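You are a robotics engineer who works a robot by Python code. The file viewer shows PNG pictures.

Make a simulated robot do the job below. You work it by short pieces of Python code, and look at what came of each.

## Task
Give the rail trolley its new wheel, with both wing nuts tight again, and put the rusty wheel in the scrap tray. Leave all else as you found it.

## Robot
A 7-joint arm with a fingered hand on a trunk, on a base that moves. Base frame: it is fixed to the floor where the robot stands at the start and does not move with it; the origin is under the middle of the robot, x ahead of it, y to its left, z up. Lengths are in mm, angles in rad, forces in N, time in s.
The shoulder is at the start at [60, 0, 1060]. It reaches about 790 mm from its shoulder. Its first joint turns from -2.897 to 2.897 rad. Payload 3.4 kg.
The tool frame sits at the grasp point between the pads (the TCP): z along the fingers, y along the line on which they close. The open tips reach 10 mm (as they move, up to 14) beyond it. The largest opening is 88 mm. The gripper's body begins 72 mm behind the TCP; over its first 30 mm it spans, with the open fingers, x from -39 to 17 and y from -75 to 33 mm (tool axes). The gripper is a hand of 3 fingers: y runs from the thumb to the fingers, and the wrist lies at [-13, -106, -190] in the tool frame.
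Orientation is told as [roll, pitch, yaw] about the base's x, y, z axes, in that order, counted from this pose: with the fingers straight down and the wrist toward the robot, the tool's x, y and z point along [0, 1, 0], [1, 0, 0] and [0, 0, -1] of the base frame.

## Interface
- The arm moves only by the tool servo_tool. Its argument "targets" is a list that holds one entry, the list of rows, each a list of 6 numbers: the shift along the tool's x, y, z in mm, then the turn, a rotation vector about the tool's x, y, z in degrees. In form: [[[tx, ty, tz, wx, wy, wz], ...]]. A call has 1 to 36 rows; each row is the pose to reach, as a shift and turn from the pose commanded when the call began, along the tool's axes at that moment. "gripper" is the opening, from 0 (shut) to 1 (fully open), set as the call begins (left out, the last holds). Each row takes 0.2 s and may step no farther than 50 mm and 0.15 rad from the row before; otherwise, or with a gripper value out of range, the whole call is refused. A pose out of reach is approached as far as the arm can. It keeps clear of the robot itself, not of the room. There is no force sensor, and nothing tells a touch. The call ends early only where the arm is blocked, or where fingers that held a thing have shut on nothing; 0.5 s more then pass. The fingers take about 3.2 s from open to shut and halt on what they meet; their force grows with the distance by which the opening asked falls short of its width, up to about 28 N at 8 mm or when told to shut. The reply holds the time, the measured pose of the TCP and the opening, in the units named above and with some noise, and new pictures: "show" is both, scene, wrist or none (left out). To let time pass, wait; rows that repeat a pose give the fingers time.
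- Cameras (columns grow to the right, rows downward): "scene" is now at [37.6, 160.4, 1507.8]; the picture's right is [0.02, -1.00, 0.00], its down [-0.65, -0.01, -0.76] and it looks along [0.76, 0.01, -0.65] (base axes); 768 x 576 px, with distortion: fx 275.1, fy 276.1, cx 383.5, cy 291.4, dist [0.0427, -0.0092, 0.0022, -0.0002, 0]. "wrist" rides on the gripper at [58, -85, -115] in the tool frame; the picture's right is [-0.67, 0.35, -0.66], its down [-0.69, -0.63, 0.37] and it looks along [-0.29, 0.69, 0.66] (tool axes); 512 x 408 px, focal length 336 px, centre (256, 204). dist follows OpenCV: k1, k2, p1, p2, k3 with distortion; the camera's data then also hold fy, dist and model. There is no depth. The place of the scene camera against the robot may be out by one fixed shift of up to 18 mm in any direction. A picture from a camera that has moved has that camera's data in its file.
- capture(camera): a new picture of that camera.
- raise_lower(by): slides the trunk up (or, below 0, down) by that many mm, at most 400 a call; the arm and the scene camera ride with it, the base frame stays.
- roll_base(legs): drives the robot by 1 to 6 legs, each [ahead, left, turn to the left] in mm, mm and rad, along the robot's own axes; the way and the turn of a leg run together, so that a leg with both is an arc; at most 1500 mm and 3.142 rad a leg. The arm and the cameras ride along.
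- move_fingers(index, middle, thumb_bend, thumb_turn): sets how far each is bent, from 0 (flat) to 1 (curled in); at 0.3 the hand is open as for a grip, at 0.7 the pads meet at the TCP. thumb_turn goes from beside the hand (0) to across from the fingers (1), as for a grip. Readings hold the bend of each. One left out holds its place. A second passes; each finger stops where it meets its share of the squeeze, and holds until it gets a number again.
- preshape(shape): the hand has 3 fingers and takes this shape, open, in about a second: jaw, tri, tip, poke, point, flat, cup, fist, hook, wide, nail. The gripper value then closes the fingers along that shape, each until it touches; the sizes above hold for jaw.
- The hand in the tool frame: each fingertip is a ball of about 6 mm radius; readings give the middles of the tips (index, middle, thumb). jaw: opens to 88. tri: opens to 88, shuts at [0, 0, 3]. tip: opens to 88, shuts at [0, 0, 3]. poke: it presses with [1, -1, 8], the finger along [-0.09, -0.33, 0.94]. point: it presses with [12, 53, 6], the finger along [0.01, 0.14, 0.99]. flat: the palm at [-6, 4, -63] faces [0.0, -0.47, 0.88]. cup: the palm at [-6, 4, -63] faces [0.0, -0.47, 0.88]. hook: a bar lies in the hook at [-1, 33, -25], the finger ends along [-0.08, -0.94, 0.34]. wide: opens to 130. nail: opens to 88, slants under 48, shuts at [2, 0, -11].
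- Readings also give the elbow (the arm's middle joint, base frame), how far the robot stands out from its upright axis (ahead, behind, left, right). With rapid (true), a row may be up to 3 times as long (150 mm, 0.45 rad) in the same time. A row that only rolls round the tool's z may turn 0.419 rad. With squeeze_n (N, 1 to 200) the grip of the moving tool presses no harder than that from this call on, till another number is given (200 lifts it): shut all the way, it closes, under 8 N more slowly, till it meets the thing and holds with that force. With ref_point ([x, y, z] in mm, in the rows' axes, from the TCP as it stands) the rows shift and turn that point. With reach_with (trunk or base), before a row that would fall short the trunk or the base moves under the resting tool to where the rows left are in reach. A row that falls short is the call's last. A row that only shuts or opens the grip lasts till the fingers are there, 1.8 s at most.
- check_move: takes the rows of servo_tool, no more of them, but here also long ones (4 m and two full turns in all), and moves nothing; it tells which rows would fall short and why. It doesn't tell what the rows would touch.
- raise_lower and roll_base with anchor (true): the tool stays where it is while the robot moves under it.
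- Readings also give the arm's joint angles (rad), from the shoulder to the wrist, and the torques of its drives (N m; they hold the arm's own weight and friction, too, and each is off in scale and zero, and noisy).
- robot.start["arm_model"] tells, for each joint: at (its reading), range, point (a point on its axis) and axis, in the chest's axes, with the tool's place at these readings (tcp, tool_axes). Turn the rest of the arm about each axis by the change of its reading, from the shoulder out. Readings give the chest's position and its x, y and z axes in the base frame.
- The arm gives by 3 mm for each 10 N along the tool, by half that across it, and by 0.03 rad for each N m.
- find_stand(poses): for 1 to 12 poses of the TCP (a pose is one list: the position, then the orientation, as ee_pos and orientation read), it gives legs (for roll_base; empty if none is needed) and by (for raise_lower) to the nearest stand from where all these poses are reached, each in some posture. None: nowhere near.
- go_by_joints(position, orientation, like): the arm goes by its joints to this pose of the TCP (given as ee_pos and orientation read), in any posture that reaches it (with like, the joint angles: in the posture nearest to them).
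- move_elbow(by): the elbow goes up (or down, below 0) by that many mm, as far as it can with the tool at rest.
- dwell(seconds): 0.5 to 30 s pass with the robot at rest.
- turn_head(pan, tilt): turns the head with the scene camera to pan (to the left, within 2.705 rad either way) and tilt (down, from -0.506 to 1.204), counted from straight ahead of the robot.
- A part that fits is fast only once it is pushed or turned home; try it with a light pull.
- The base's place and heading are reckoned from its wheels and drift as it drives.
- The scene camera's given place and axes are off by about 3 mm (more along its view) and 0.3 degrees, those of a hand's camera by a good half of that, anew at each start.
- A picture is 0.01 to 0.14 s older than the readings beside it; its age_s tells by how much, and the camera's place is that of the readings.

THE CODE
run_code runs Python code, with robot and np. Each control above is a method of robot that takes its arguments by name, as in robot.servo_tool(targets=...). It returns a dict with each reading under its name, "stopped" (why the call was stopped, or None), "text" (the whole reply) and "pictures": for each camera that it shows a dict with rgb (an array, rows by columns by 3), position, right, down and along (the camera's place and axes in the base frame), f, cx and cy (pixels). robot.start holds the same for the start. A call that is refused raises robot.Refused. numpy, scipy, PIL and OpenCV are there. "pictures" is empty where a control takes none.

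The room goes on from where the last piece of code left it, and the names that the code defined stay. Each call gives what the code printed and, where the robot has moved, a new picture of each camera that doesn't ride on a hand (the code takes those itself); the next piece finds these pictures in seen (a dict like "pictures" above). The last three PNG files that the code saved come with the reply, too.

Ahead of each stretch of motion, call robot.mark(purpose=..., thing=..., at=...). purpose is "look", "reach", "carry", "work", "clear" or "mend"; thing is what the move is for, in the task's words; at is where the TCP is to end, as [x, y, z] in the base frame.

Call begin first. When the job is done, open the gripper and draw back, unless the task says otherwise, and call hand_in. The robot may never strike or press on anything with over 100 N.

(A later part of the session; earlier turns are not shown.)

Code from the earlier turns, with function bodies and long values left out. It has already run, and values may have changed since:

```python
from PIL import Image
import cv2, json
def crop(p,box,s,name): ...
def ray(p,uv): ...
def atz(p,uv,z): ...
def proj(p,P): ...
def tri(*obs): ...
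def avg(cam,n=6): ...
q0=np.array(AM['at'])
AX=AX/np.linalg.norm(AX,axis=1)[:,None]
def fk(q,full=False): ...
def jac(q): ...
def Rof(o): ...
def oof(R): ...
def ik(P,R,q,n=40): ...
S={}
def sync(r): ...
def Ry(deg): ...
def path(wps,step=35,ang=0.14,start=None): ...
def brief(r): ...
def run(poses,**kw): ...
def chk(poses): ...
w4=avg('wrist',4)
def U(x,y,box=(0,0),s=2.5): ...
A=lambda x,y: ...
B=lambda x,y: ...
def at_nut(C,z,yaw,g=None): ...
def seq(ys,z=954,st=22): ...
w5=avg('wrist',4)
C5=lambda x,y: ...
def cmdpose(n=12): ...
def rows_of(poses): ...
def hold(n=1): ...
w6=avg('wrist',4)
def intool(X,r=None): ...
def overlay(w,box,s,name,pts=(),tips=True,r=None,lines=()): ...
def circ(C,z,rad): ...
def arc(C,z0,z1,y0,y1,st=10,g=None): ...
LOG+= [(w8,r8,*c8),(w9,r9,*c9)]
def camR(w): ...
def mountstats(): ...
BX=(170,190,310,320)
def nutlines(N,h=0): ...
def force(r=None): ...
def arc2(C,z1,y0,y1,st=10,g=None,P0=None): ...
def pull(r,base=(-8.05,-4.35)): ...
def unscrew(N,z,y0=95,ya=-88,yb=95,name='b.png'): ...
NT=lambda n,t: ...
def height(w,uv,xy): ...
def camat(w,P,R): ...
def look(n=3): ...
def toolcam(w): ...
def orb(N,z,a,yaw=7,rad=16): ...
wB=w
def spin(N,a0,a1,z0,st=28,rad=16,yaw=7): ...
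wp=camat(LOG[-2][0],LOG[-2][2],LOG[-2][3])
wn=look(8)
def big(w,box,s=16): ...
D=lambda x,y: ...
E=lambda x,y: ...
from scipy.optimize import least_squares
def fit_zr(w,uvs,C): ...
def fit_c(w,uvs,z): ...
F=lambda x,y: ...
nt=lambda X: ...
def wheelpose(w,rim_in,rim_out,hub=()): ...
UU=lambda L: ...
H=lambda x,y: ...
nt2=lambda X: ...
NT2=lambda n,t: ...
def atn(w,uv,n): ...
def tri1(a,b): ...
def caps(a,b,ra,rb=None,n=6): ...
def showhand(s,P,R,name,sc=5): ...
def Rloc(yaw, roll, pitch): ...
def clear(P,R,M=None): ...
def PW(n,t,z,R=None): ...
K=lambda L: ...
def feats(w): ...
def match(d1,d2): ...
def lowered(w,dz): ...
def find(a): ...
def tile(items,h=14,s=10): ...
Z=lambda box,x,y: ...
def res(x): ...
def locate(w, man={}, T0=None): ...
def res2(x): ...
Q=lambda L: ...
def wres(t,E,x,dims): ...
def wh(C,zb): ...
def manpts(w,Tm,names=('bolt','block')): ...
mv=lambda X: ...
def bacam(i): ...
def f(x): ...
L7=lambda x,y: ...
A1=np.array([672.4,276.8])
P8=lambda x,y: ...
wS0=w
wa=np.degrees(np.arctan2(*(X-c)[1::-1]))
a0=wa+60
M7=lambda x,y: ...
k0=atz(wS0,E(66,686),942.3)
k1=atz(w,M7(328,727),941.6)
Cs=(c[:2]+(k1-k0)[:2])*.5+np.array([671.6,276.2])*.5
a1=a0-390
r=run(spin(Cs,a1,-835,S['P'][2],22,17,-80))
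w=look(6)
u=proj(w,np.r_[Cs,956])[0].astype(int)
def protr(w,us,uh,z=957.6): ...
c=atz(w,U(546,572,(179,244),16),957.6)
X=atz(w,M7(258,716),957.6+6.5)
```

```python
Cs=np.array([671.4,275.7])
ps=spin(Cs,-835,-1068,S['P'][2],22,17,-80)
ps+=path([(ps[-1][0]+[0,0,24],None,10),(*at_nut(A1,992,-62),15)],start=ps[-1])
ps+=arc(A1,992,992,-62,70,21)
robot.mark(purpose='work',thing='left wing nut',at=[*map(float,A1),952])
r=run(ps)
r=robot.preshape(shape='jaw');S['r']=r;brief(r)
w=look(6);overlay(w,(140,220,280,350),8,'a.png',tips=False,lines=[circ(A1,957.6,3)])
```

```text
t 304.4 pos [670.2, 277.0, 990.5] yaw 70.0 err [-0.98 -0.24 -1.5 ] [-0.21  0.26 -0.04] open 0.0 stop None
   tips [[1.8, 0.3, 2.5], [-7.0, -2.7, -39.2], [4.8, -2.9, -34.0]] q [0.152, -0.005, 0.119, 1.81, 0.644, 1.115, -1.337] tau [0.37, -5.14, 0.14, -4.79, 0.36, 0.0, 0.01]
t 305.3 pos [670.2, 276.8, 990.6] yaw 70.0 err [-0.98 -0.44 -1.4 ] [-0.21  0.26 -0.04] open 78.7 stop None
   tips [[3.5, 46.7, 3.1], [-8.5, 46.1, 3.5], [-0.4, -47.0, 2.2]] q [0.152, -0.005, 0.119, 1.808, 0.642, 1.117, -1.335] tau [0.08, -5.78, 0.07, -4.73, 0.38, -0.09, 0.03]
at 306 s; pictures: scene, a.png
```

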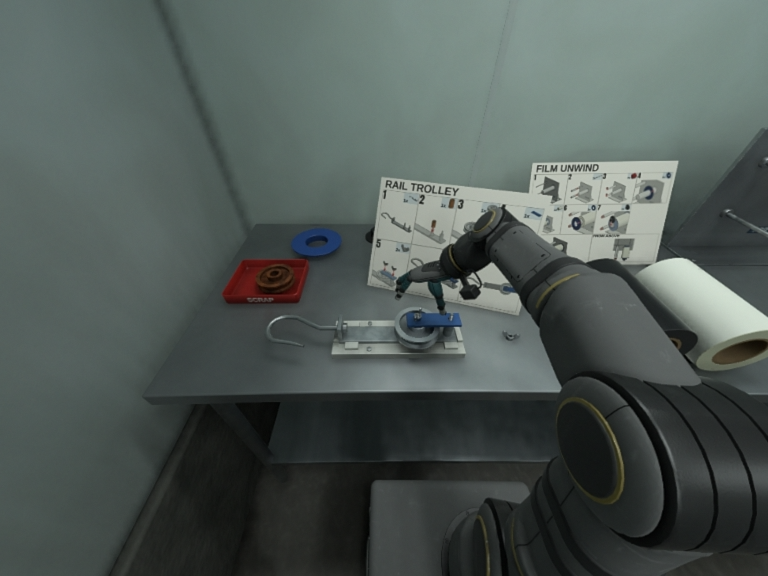

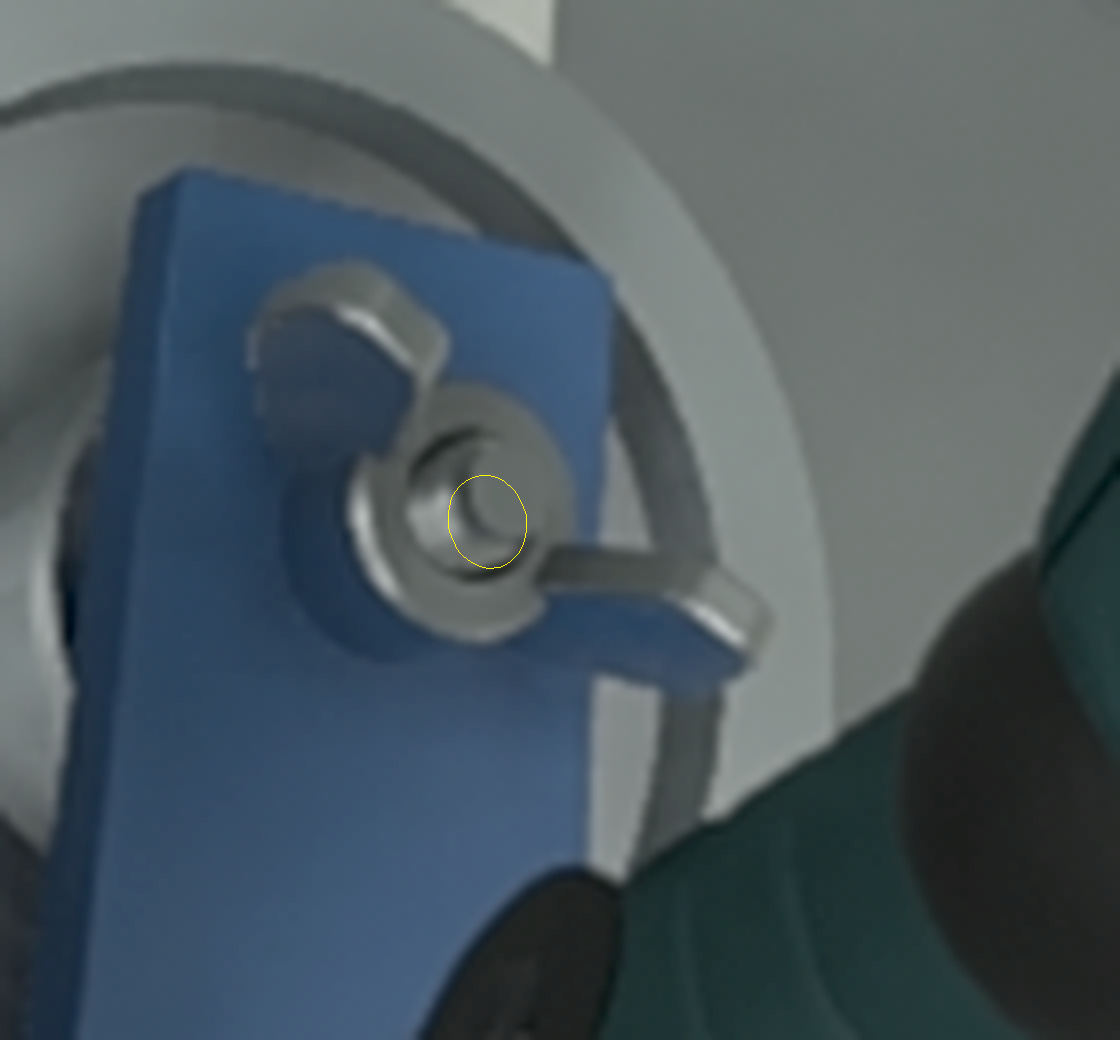

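```python
c=atz(w,E(508,495),958.3);Xa=atz(w,E(392,322),965);Xb=atz(w,E(728,600),965);wa=np.degrees(np.arctan2(*(Xa-Xb)[1::-1]))%360;print(c,wa,protr(w,E(508,495),E(467,505)))
ya=wa-90-6;Cg=(c[:2]+A1)/2
r=run(path([(*at_nut(Cg,974,ya),9),(*at_nut(Cg,952.6,ya),6)]),gripper=0.3)
r=run(hold(1),gripper=0,squeeze_n=12)
wT0=w=look(4);overlay(w,BX,8,'a.png',tips=False,lines=[circ(Cg,957.6,3)])
yb=ya-85
r=run(arc2(A1-[.5,.5],952.3,ya,yb,8))
wT1=w=look(4);overlay(w,BX,8,'b.png',tips=False,lines=[circ(A1,957.6,3)])
```

```text
[673.14 278.67 958.3 ] 161.82993503566252 (np.float64(4.74), array([0.25, 0.64]))
t 307.6 pos [671.6, 278.3, 953.8] yaw 66.2 err [0.02 0.03 1.2 ] [-0.3   0.32  0.35] open 26.5 stop None
   tips [[5.3, 19.0, 2.9], [-9.1, 19.0, 2.9], [-0.2, -20.3, 2.1]] q [0.145, 0.0, 0.124, 1.927, 0.672, 0.97, -1.353] tau [0.39, -6.06, -0.12, -4.41, 0.41, -0.08, 0.01]
t 310.0 pos [671.6, 278.0, 953.6] yaw 66.1 err [ 0.02 -0.27  1.  ] [-0.27  0.37  0.29] open 10.4 stop None
   tips [[5.2, 10.1, 3.0], [-8.9, 8.6, 2.7], [0.9, -12.1, 1.9]] q [0.145, 0.0, 0.124, 1.929, 0.672, 0.97, -1.353] tau [-0.36, -5.34, 0.46, -5.25, 0.55, -0.32, 0.05]
t 312.9 pos [670.4, 278.7, 953.0] yaw -19.0 err [-1.93  1.17  0.7 ] [-0.23  0.2   0.15] open 10.5 stop None
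   tips [[5.2, 11.2, 2.7], [-8.9, 8.6, 2.7], [-0.6, -11.4, 2.3]] q [0.684, -0.208, 1.011, 2.039, -0.403, 0.805, 1.051] tau [1.07, -0.78, -1.34, -4.46, -0.5, 0.0, 0.09]
at 313 s; pictures: scene, a.png, b.png
```

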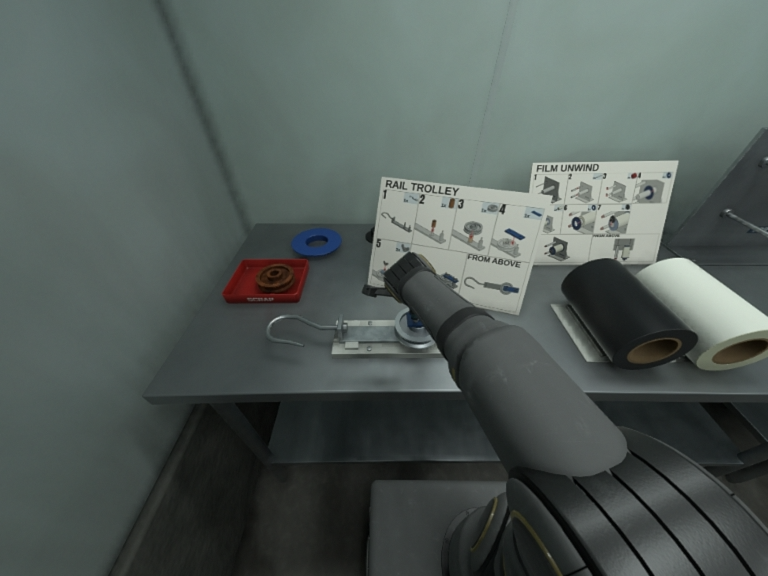

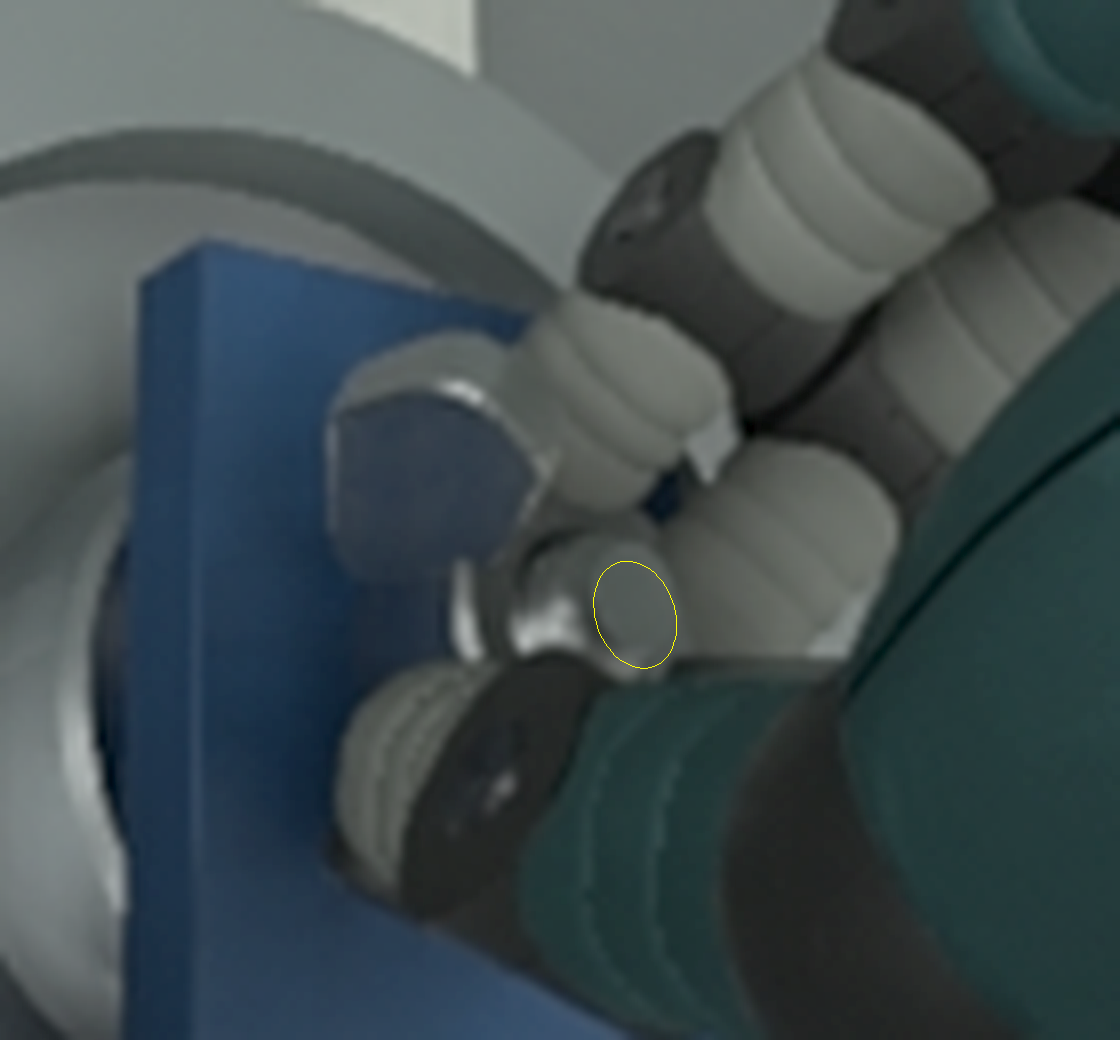

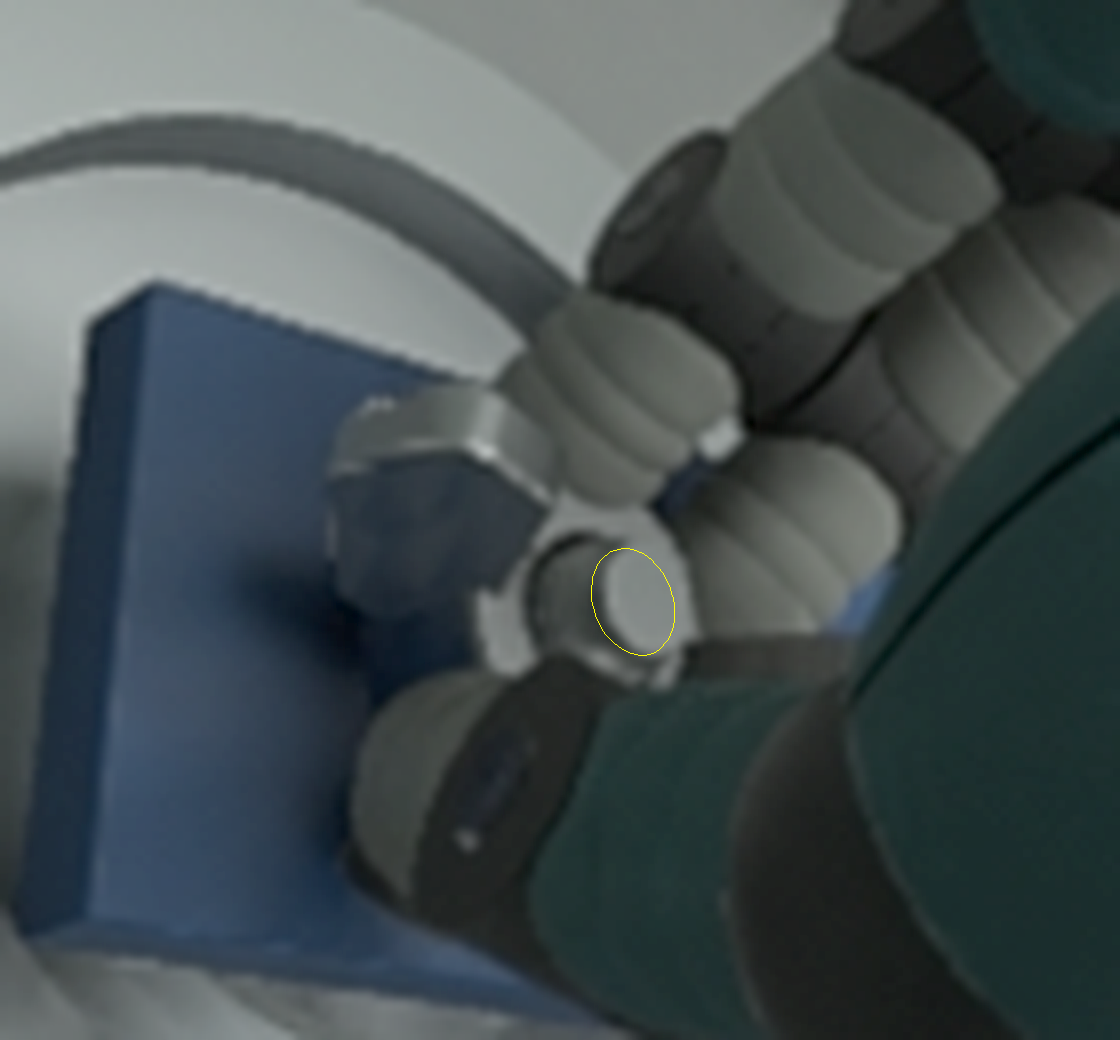

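```python
def wing(w,us,uw,dz=6.5):
    c=atz(w,P8(*us),957.6);X=atz(w,P8(*uw),957.6+dz);return round(np.degrees(np.arctan2(*(X-c)[1::-1])),1),round(np.linalg.norm((X-c)[:2]),1)
print(wing(wT0,(630,610),(517,410)),wing(wT1,(647,598),(522,448)))
r=run(arc2(A1-[.3,.9],952.2,yb,yb-40,8));yb-=40
wT2=w=look(4);overlay(w,BX,8,'b.png',tips=False)
```

```text
(np.float64(157.9), np.float64(14.6)) (np.float64(85.1), np.float64(14.3))
t 314.4 pos [672.7, 278.0, 952.5] yaw -59.0 err [-0.52  1.43  0.3 ] [-0.24  0.06  0.21] open 9.6 stop None
   tips [[5.4, 8.6, 2.5], [-8.9, 8.6, 2.7], [-0.6, -11.4, 2.3]] q [0.522, 0.332, 1.197, 1.759, -0.922, 1.539, 2.028] tau [0.87, -4.18, 0.34, -4.08, -0.86, 0.42, 0.11]
at 314 s; pictures: scene, b.png
```

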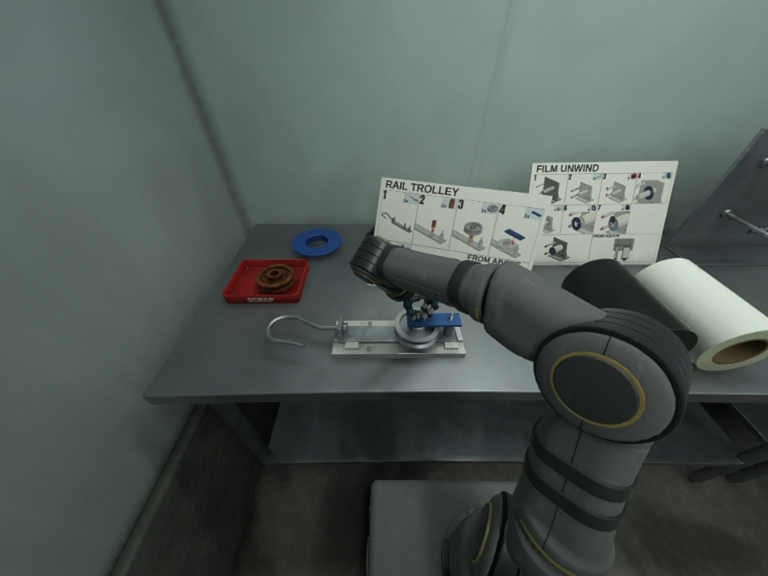

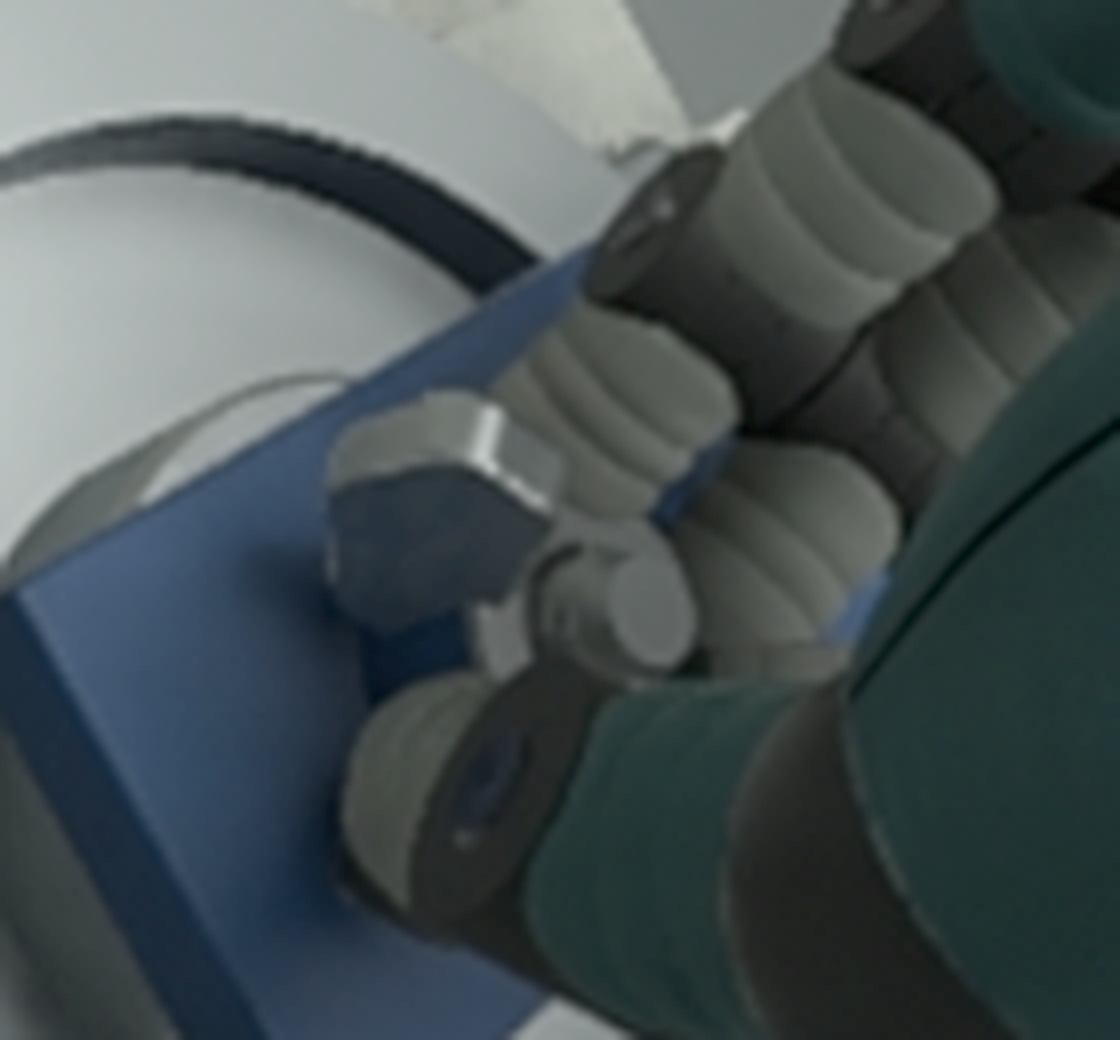

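```python
chk(arc2(A1-[.5,1.2],952,yb,-150,5))
r=run(arc2(A1-[.5,1.2],952.0,yb,-115,8));yb=-115
wT3=w=look(4);overlay(w,BX,8,'b.png',tips=False)
```

```text
would fall short: row 17, 18, 19 (row 17: joint 6 at its end (1 is at the shoulder); short by 1.0 mm and 0.07 rad; the last pose is in reach with the trunk moved by 50.0 mm; with reach_with the robot looks for a place from which the rows are in reach)
fingertips at the last pose, as now bent (base frame): [[667.0, 265.0, 949.0], [660.0, 278.0, 949.0], [682.0, 280.0, 950.0]]
t 316.5 pos [671.2, 276.8, 950.8] yaw -114.9 err [-1.88  1.75 -1.2 ] [-0.47  0.35  0.06] open 9.7 stop None
   tips [[5.4, 8.6, 2.5], [-8.9, 8.6, 2.7], [-0.8, -11.8, 1.7]] q [0.023, 0.585, 0.649, 1.264, -0.602, 2.005, 2.712] tau [1.69, -9.39, 0.33, -3.07, -0.53, 0.67, 0.15]
at 316 s; pictures: scene, b.png
```

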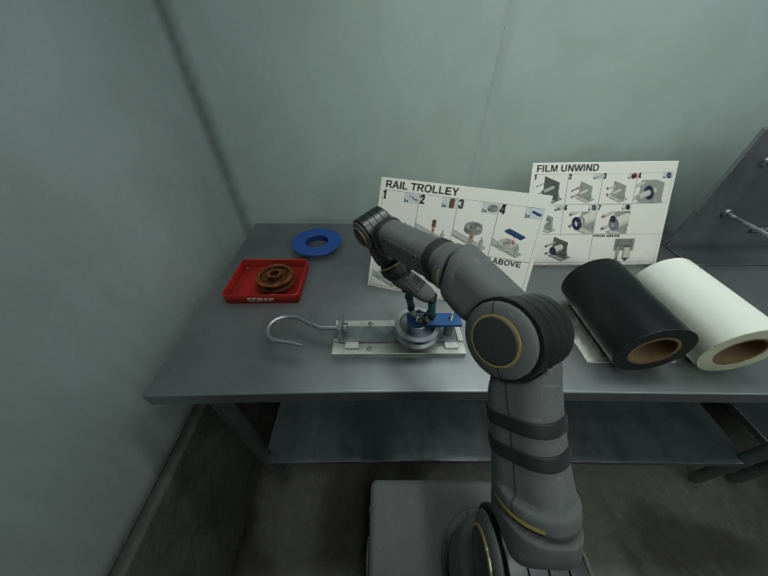

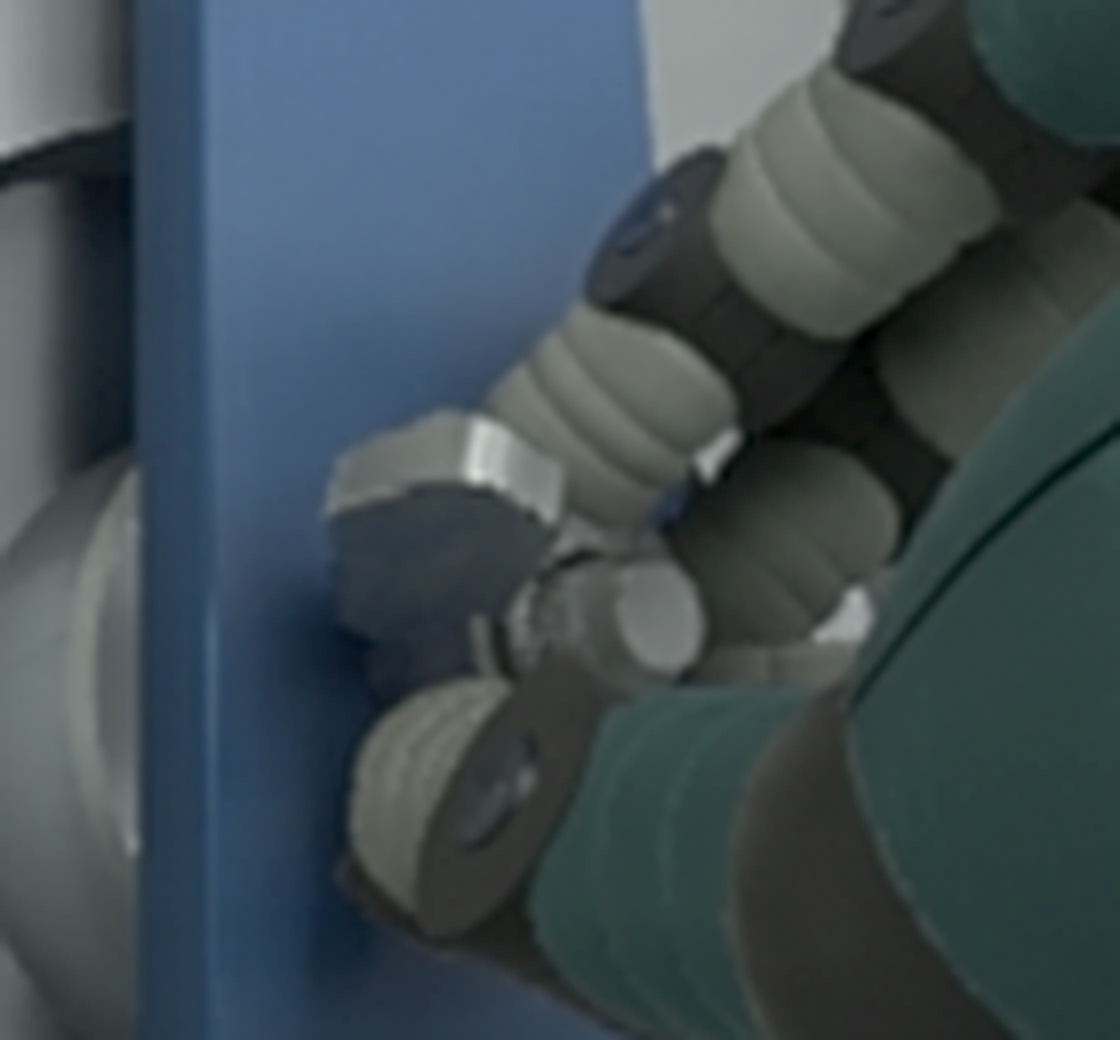

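```python
print(wing(wT3,(660,617),(522,475)))
r=run(hold(1)+arc2(Cg,952.4,-115,70,21),gripper=0.52)
wT4=w=look(6);overlay(w,BX,8,'a.png',tips=False);tauF=np.array(r['joint torques'])
r=run(hold(1)+arc(Cg,952.4,952.3,70,30,8),gripper=0)
wT5=w=look(4);overlay(w,BX,8,'b.png',tips=False)
```

```text
(np.float64(-7.7), np.float64(15.1))
t 320.3 pos [671.5, 279.1, 951.0] yaw 70.2 err [-0.05  0.92 -1.4 ] [0.09 0.09 0.19] open 45.9 stop None
   tips [[4.8, 28.2, 3.6], [-9.3, 29.5, 2.3], [-0.5, -29.9, 2.2]] q [-0.098, 0.026, -0.129, 1.904, 0.695, 1.014, -1.431] tau [0.38, -5.42, 0.01, -4.88, 0.44, 0.03, 0.0]
t 323.8 pos [672.3, 279.7, 952.3] yaw 30.4 err [0.18 0.84 0.  ] [0.03 0.41 0.37] open 8.9 stop None
   tips [[5.1, 8.9, 2.5], [-9.5, 9.0, 3.9], [-0.5, -12.8, 1.7]] q [-0.079, -0.168, 0.047, 2.107, 0.297, 0.599, -0.452] tau [1.18, -5.34, -0.77, -5.37, -0.2, -0.78, 0.07]
at 324 s; pictures: scene, a.png, b.png
```

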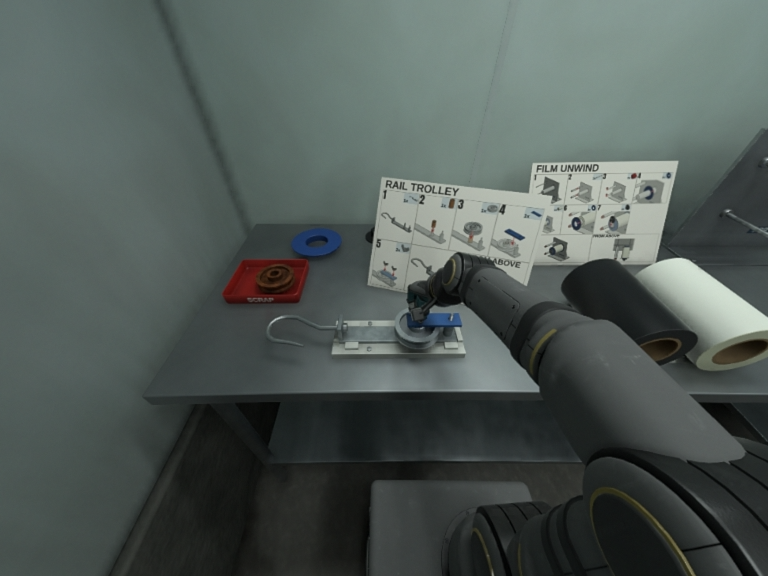

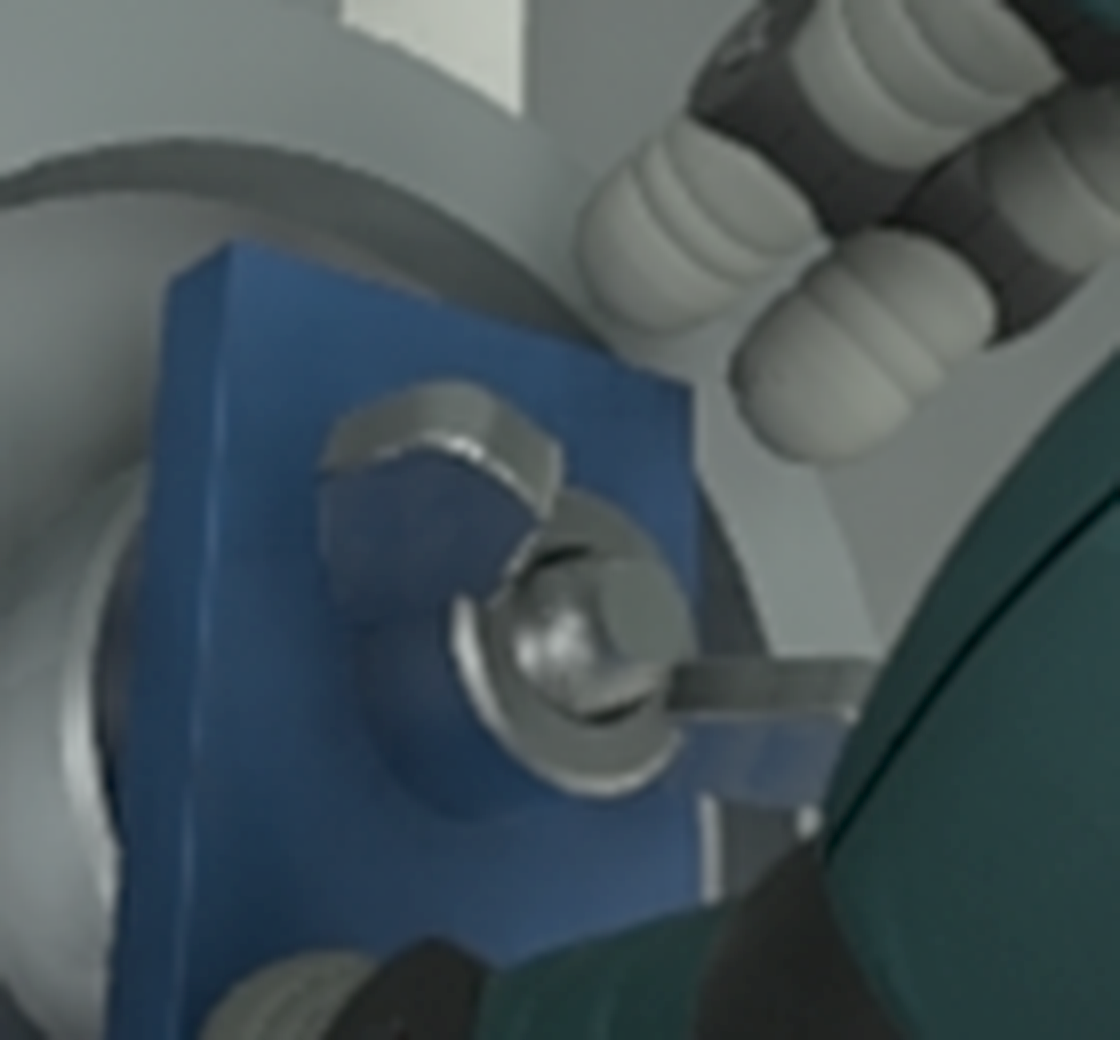

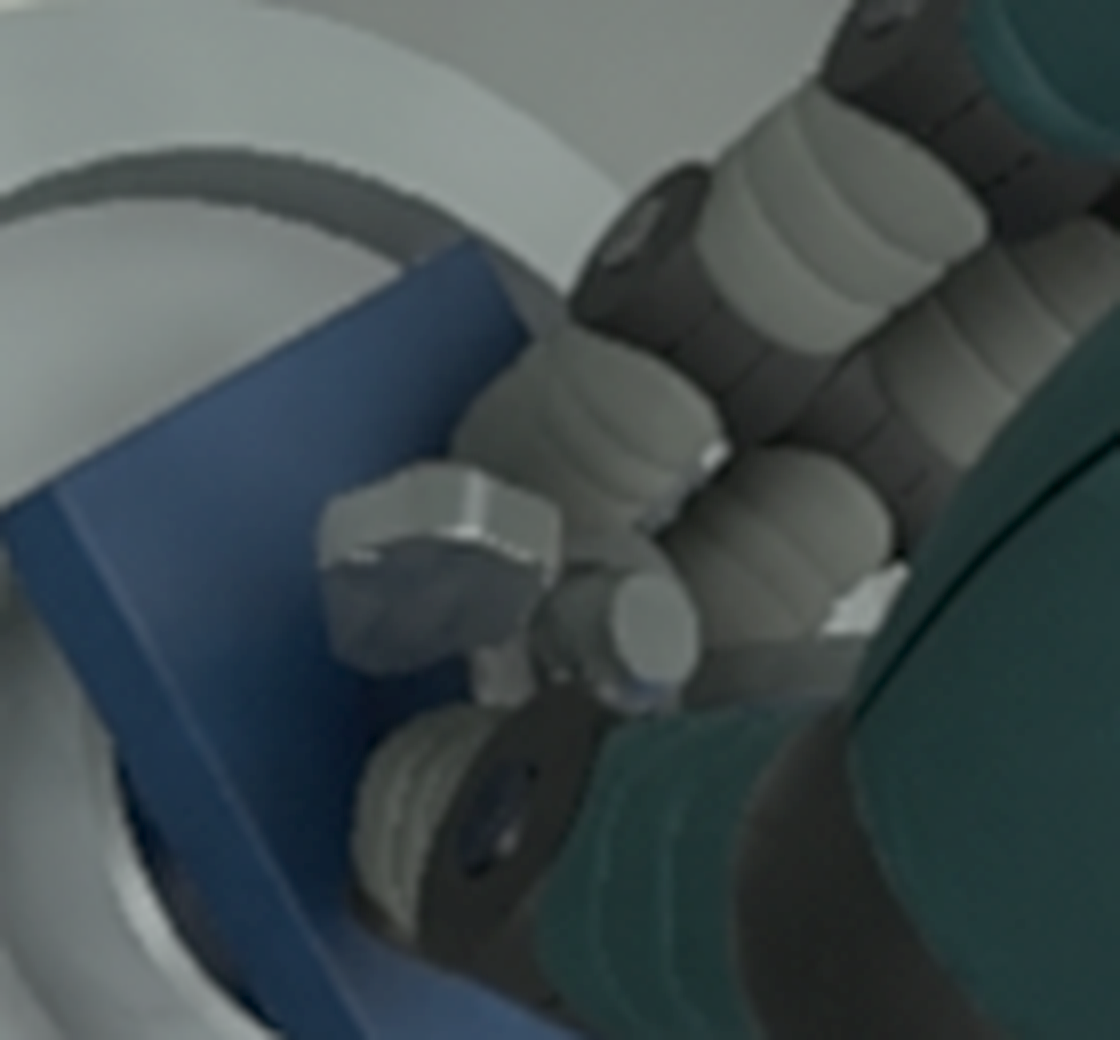

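```python
print(wing(wT4,(644,610),(515,450)),wing(wT5,(655,628),(515,520)),protr(wT4,P8(644,610),P8(582,636)))
r=run(arc2(A1-[.3,.3],952.2,30,-10,8))
wT6=w=look(4);overlay(w,BX,8,'b.png',tips=False)
```

```text
(np.float64(172.5), np.float64(14.7)) (np.float64(144.1), np.float64(14.9)) (np.float64(5.56), array([-0.1 , -0.27]))
t 325.5 pos [672.7, 280.5, 952.0] yaw -9.6 err [ 0.37  2.72 -0.2 ] [0.03 0.17 0.43] open 8.5 stop None
   tips [[4.3, 7.4, 3.0], [-8.8, 9.6, 4.3], [-3.1, -13.2, 2.2]] q [0.18, -0.162, 0.513, 2.079, -0.452, 0.728, 0.923] tau [2.11, -3.97, -1.93, -4.75, -0.79, 0.6, 0.06]
at 325 s; pictures: scene, b.png
```

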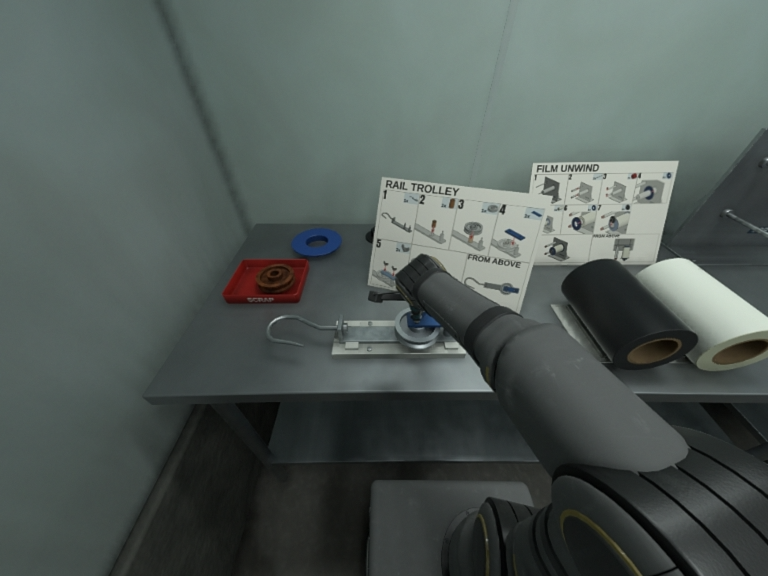

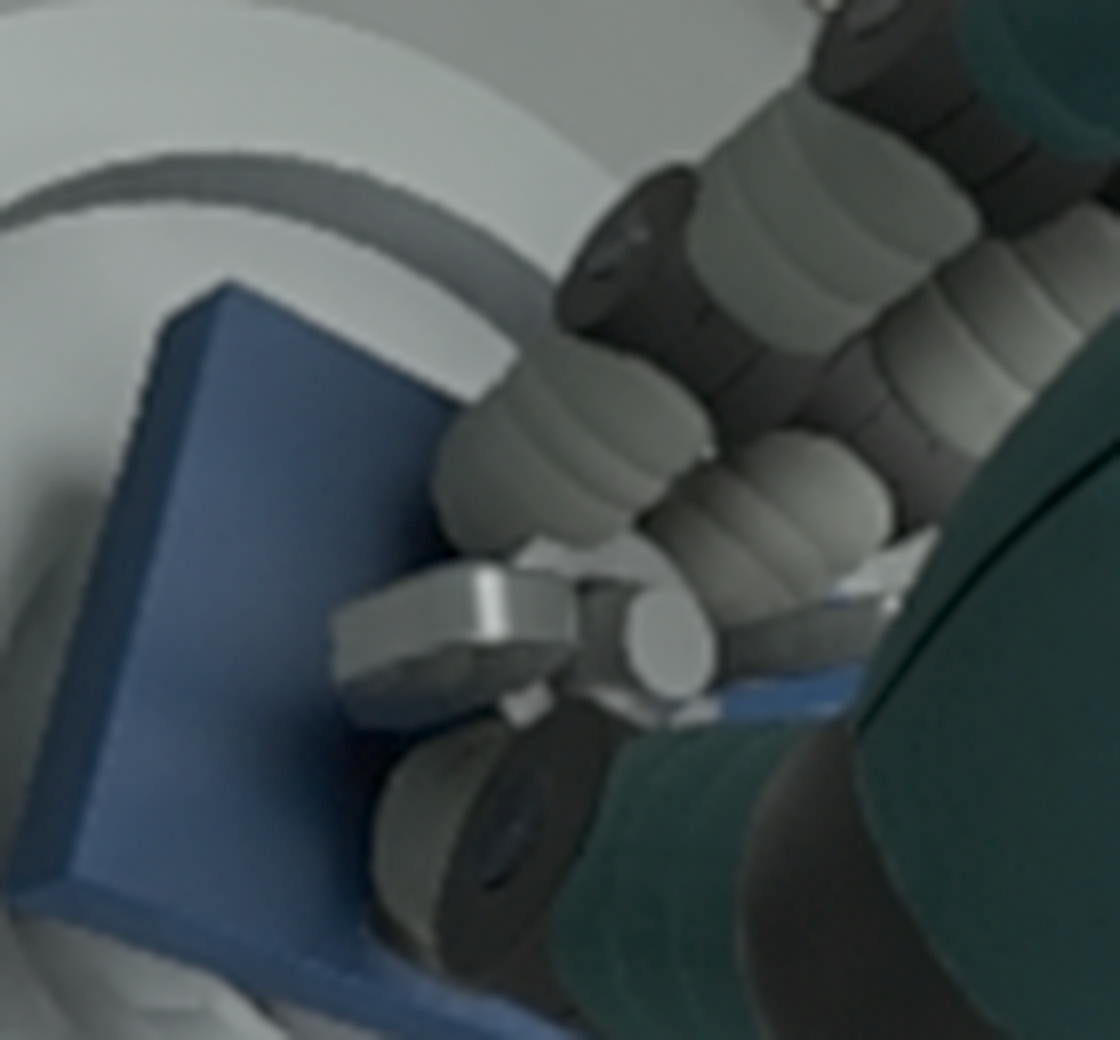

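```python
print(wing(wT6,(669,642),(528,603)))
def links(q):
    R=np.eye(3);Rs=[]
    for i in range(7):
        R=R@cv2.Rodrigues(AX[i]*(q[i]-q0[i]))[0];Rs.append(R)
    return Rs
def greg(q):
    P,R,ps,axs=fk(q,True);Rs=links(q);Y=np.zeros((7,28))
    for i in range(7):
        for j in range(i,7):
            Y[i,3*j:3*j+3]=np.cross([0,0,1.],axs[i])@Rs[j]
        Y[i,21+i]=1
    return Y
seenr={}
for w_,r_,P_,R_ in LOG:
    if r_['opening']>40 and r_['ee_pos'][2]>885: seenr[r_['time_s']]=r_
FR=list(seenr.values());print(len(FR))
Y=np.array([greg(np.array(x['joint angles'])) for x in FR]);Tq=np.array([x['joint torques'] for x in FR]);sg=np.array([.3,.4,.25,.25,.07,.08,.03])
th=np.linalg.lstsq((Y/sg[None,:,None]).reshape(-1,28),(Tq/sg).ravel(),rcond=1e-4)[0];sg=np.std(Y@th-Tq,0);print(sg)
def wrench(r):
    q=np.array(r['joint angles']);P,R=fk(q);J=jac(q);J[:3]/=1000
    M=J.T@np.kron(np.eye(2),R);d=np.array(r['joint torques'])-greg(q)@th
    Aa=np.vstack([M/sg[:,None],np.diag([0,0,0,20,20,0])]);x=np.linalg.lstsq(Aa,np.r_[d/sg,np.zeros(6)],rcond=None)[0]
    return x
for w_,r_,P_,R_ in LOG[-8:]: print(r_['time_s'],round(np.degrees(r_['orientation'][2])),r_['opening'],wrench(r_))
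for w_,r_,P_,R_ in LOG[:26]:
    if r_['opening']<12: print(r_['time_s'],round(np.degrees(r_['orientation'][2])),r_['opening'],wrench(r_))
```

```text
(np.float64(117.8), np.float64(15.1))
22
[0.24 0.31 0.15 0.16 0.04 0.05 0.03]
305.3 70 78.7 [-0.04 -0.08 -0.09  0.   -0.01  0.  ]
310.0 66 10.4 [-0.79  1.87  0.13  0.03 -0.01  0.02]
312.9 -19 10.5 [-1.11  1.16  0.78 -0.01 -0.03  0.11]
314.4 -59 9.6 [ 0.25  3.27  1.54 -0.01 -0.01  0.06]
316.5 -115 9.7 [ 1.21  3.64  2.29  0.03 -0.01  0.08]
320.3 70 45.9 [-0.15 -0.09 -0.35 -0.02  0.03 -0.05]
323.8 30 8.9 [-2.39 -0.16 -1.12 -0.01 -0.06  0.14]
325.5 -10 8.5 [-4.93 -0.45 -2.   -0.   -0.03  0.21]
27.7 -83 8.1 [-0.57  0.68 -0.27 -0.04  0.01  0.01]
31.9 97 6.7 [-3.39 -3.56 -0.31  0.02  0.01 -0.08]
41.8 95 6.9 [-0.62 -1.56 -5.88 -0.   -0.   -0.04]
51.5 95 7.1 [-0.34 -1.56 -7.06  0.03  0.01 -0.09]
61.6 95 7.8 [-1.85 -1.83 -5.    0.06  0.02 -0.02]
71.4 95 4.5 [-0.74 -3.46 -4.58 -0.    0.01 -0.05]
81.3 95 5.5 [ 0.22 -0.84 -4.94  0.05  0.02 -0.11]
101.2 95 7.5 [ 1.02 -2.73 -0.71  0.03  0.02 -0.07]
106.4 15 7.0 [-0.12  0.39  0.43 -0.03 -0.01 -0.  ]
108.8 15 8.0 [-0.65  1.15  2.05 -0.02  0.02 -0.03]
115.8 7 0.0 [-0.    0.11 -0.03  0.01 -0.05  0.08]
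118.5 7 0.0 [ 1.4   3.44  1.75  0.   -0.03  0.06]
122.3 7 0.0 [-0.53  4.51  2.21  0.   -0.04  0.05]
122.3 7 0.0 [-0.53  4.51  2.21  0.   -0.04  0.05]
128.2 7 0.0 [-2.47 -0.48  0.24 -0.01  0.    0.  ]
128.2 7 0.0 [-2.47 -0.48  0.24 -0.01  0.    0.  ]
132.0 7 0.0 [-2.71  0.53  0.2  -0.01  0.03 -0.  ]
at 325 s; pictures: none, as the robot has not moved
```

```python
print(S['P'],S['R'])
w=look(3)
overlay(w,BX,8,'w.png')
print(S['r']['text'])
```

```text
[672.33 277.78 952.2 ] [[ 0.17  0.98  0.  ]
 [ 0.98 -0.17  0.  ]
 [ 0.    0.   -1.  ]]
time_s: 325.5
ee_pos: [672.7, 280.5, 952.0]
orientation: [0.0, 0.003, -0.167]
opening: 8.5
shape: jaw
bend: [0.7, 0.66, 0.64, 1.0]
fingertips: [[4.3, 7.4, 3.0], [-8.8, 9.6, 4.3], [-3.1, -13.2, 2.2]]
joint angles: [0.18, -0.162, 0.513, 2.079, -0.452, 0.728, 0.923]
joint torques: [2.11, -3.97, -1.93, -4.75, -0.79, 0.6, 0.06]
elbow: [291.7, 151.1, 1222.6]
joints allow a turn about the tool's z of: [1.92, -3.142]
trunk travel left (down, up): [-433.0, 157.0]
robot x, y, heading: [250.6, 125.1, 0.145]
stands out: [484.0, 276.0, 279.0, 262.0]
chest position: [246.7, 127.5, 958.8]
chest axes: [[0.9899, 0.1419, 0.0002], [-0.1419, 0.9899, -0.0013], [-0.0004, 0.0013, 1.0]]
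head pan, tilt: [0.002, 0.75]
at 325 s; pictures: w.png
```

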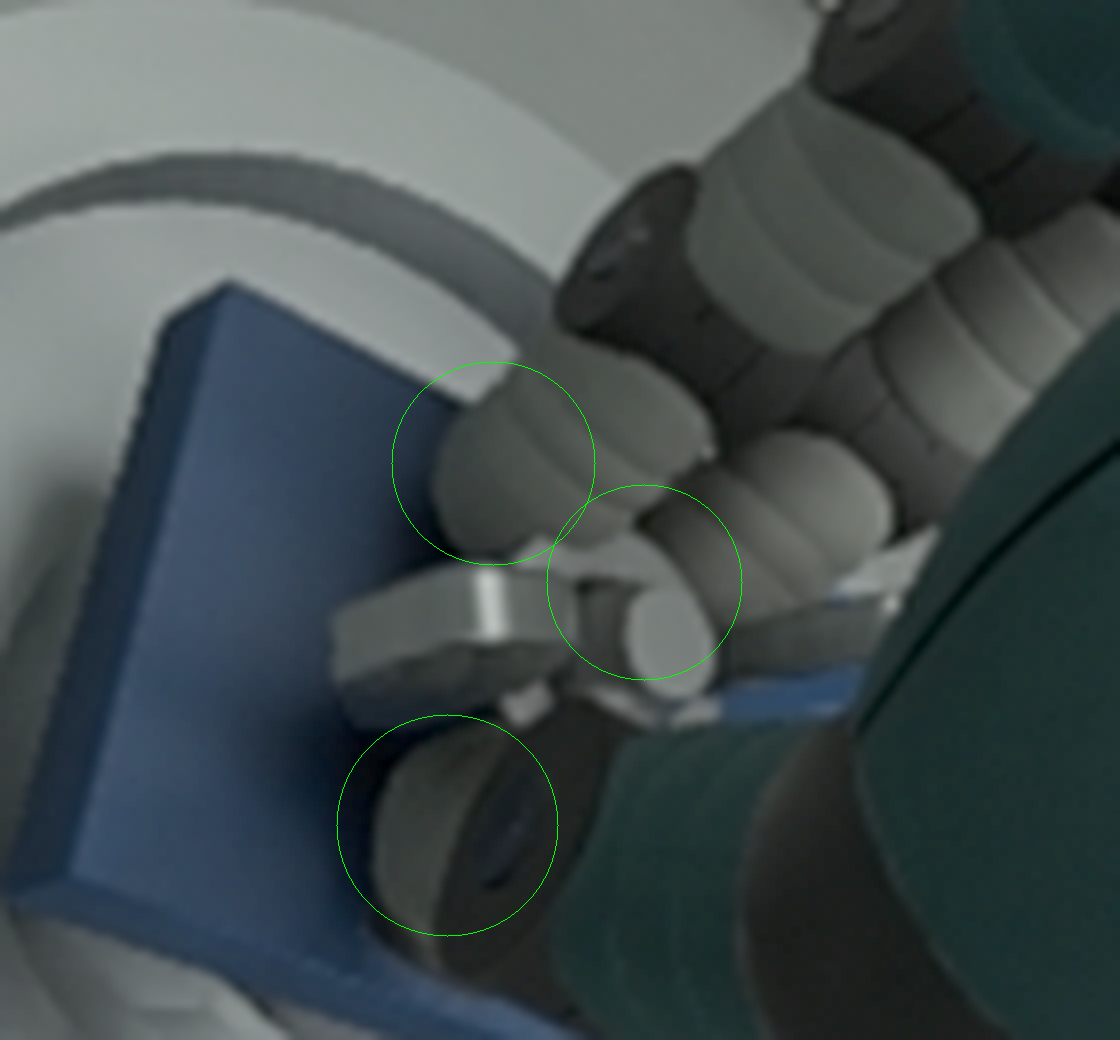

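```python
print(wing(w,(668,642),(535,605)),wing(w,(668,642),(490,607)), wrench(S['r']))
robot.mark(purpose='work',thing='left wing nut',at=[672.3,277.8,952.2])
r=run(arc2(A1-[.3,-1],952.2,-10,-34,8))
print(wrench(r))
w=look(3)
overlay(w,BX,8,'w.png',tips=False)
print(r['fingertips'])
```

```text
(np.float64(118.2), np.float64(14.6)) (np.float64(118.8), np.float64(17.5)) [-4.93 -0.45 -2.   -0.   -0.03  0.21]
t 326.8 pos [674.9, 281.5, 952.7] yaw -33.2 err [2.07 2.62 0.5 ] [ 0.22 -0.29  0.83] open 7.7 stop None
   tips [[5.1, 4.6, 2.4], [-8.9, 11.2, 4.8], [-2.7, -12.6, 1.9]] q [0.192, -0.023, 0.658, 1.953, -0.686, 1.044, 1.497] tau [1.23, -3.86, -1.21, -3.25, -0.31, 1.36, 0.16]
[-5.41 -0.94  0.11 -0.02 -0.02  0.38]
[[5.1, 4.6, 2.4], [-8.9, 11.2, 4.8], [-2.7, -12.6, 1.9]]
at 327 s; pictures: scene, w.png
```

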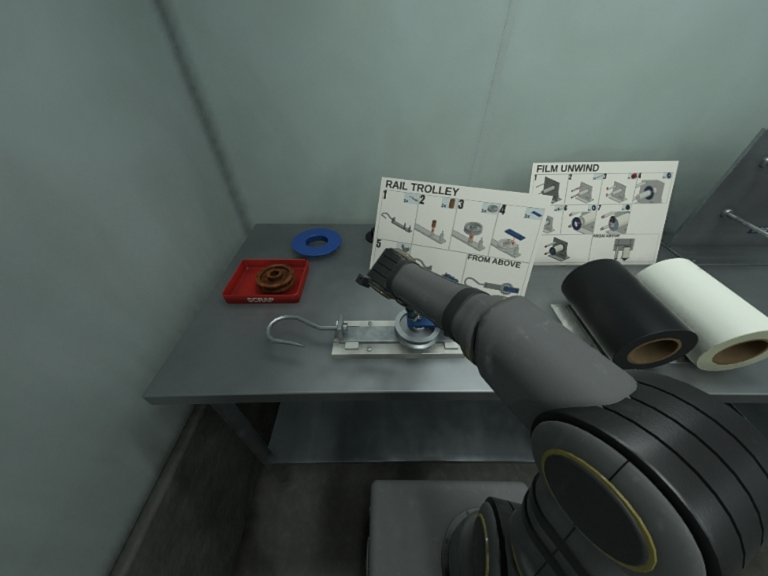

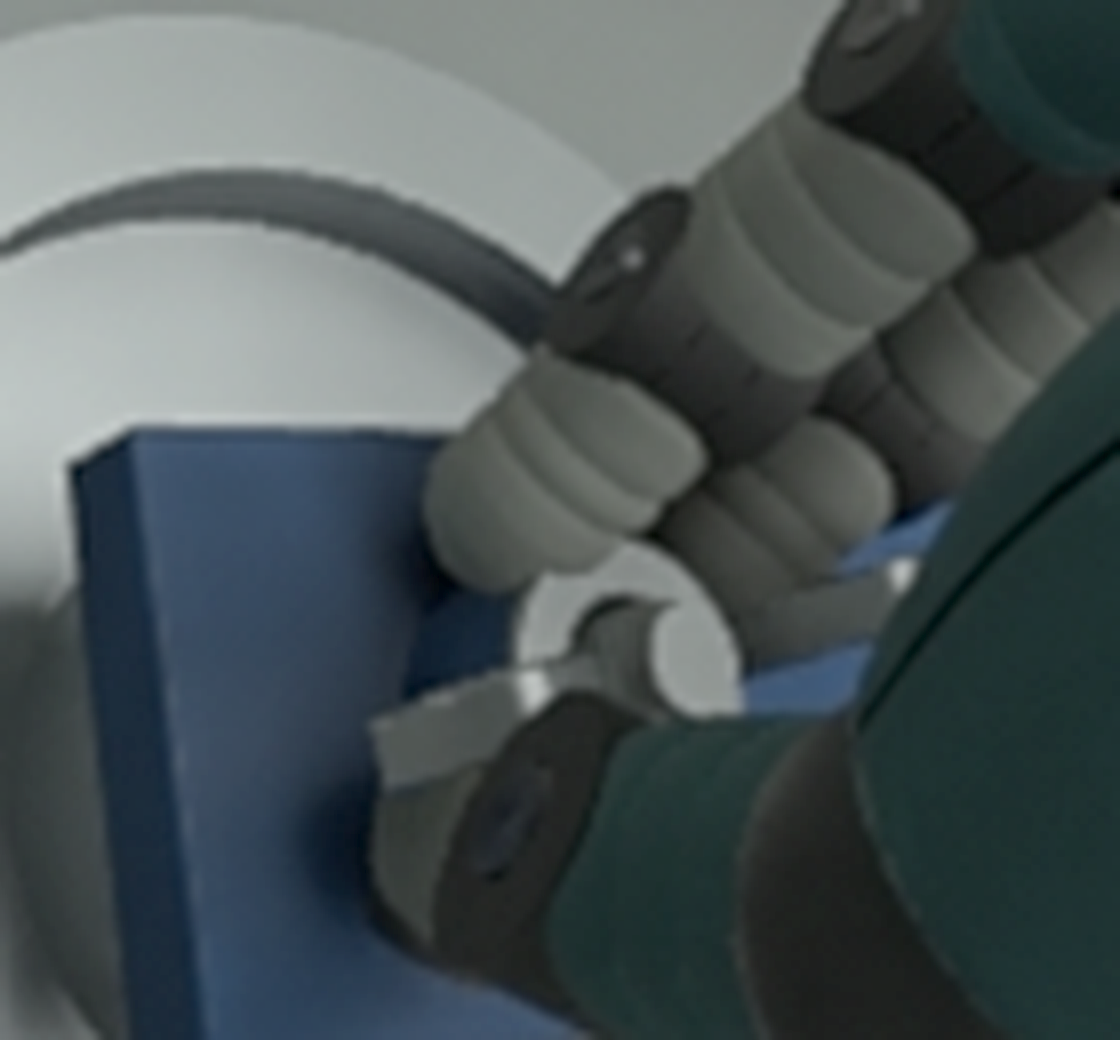

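```python
print(wing(w,(695,662),(535,692)), wing(w,(695,662),(570,680)))
print(protr(w,P8(695,662),P8(620,652)))
X=atz(w,P8(535,692),963.5);Y=atz(w,P8(908,585),963.5);print(X,Y,np.degrees(np.arctan2(*(X-Y)[1::-1])))
w0=camat(LOG[-2][0],LOG[-2][2],LOG[-2][3])
X=atz(w0,P8(490,607),963.5);Y=atz(w0,P8(892,615),963.5);print(X,Y,np.degrees(np.arctan2(*(X-Y)[1::-1])))
# plate edge direction
for ww,a,b in [(w0,(232,282),(70,878)),(w,(133,432),(205,1030))]:
    X=atz(ww,P8(*a),942.5);Y=atz(ww,P8(*b),942.5);print(X,Y,np.degrees(np.arctan2(*(X-Y)[1::-1])))
```

```text
(np.float64(105.1), np.float64(17.4)) (np.float64(104.5), np.float64(15.0))
(np.float64(5.54), array([1.43, 4.05]))
[665.28 290.33 963.5 ] [673.83 262.29 963.5 ] 106.95515192467914
[663.45 289.15 963.5 ] [677.56 263.74 963.5 ] 119.04627974495841
[685.3  300.36 942.5 ] [649.6  295.62 942.5 ] 7.566942285271695
[683.66 300.8  942.5 ] [651.96 296.54 942.5 ] 7.659825910353358
at 327 s; pictures: none, as the robot has not moved
```

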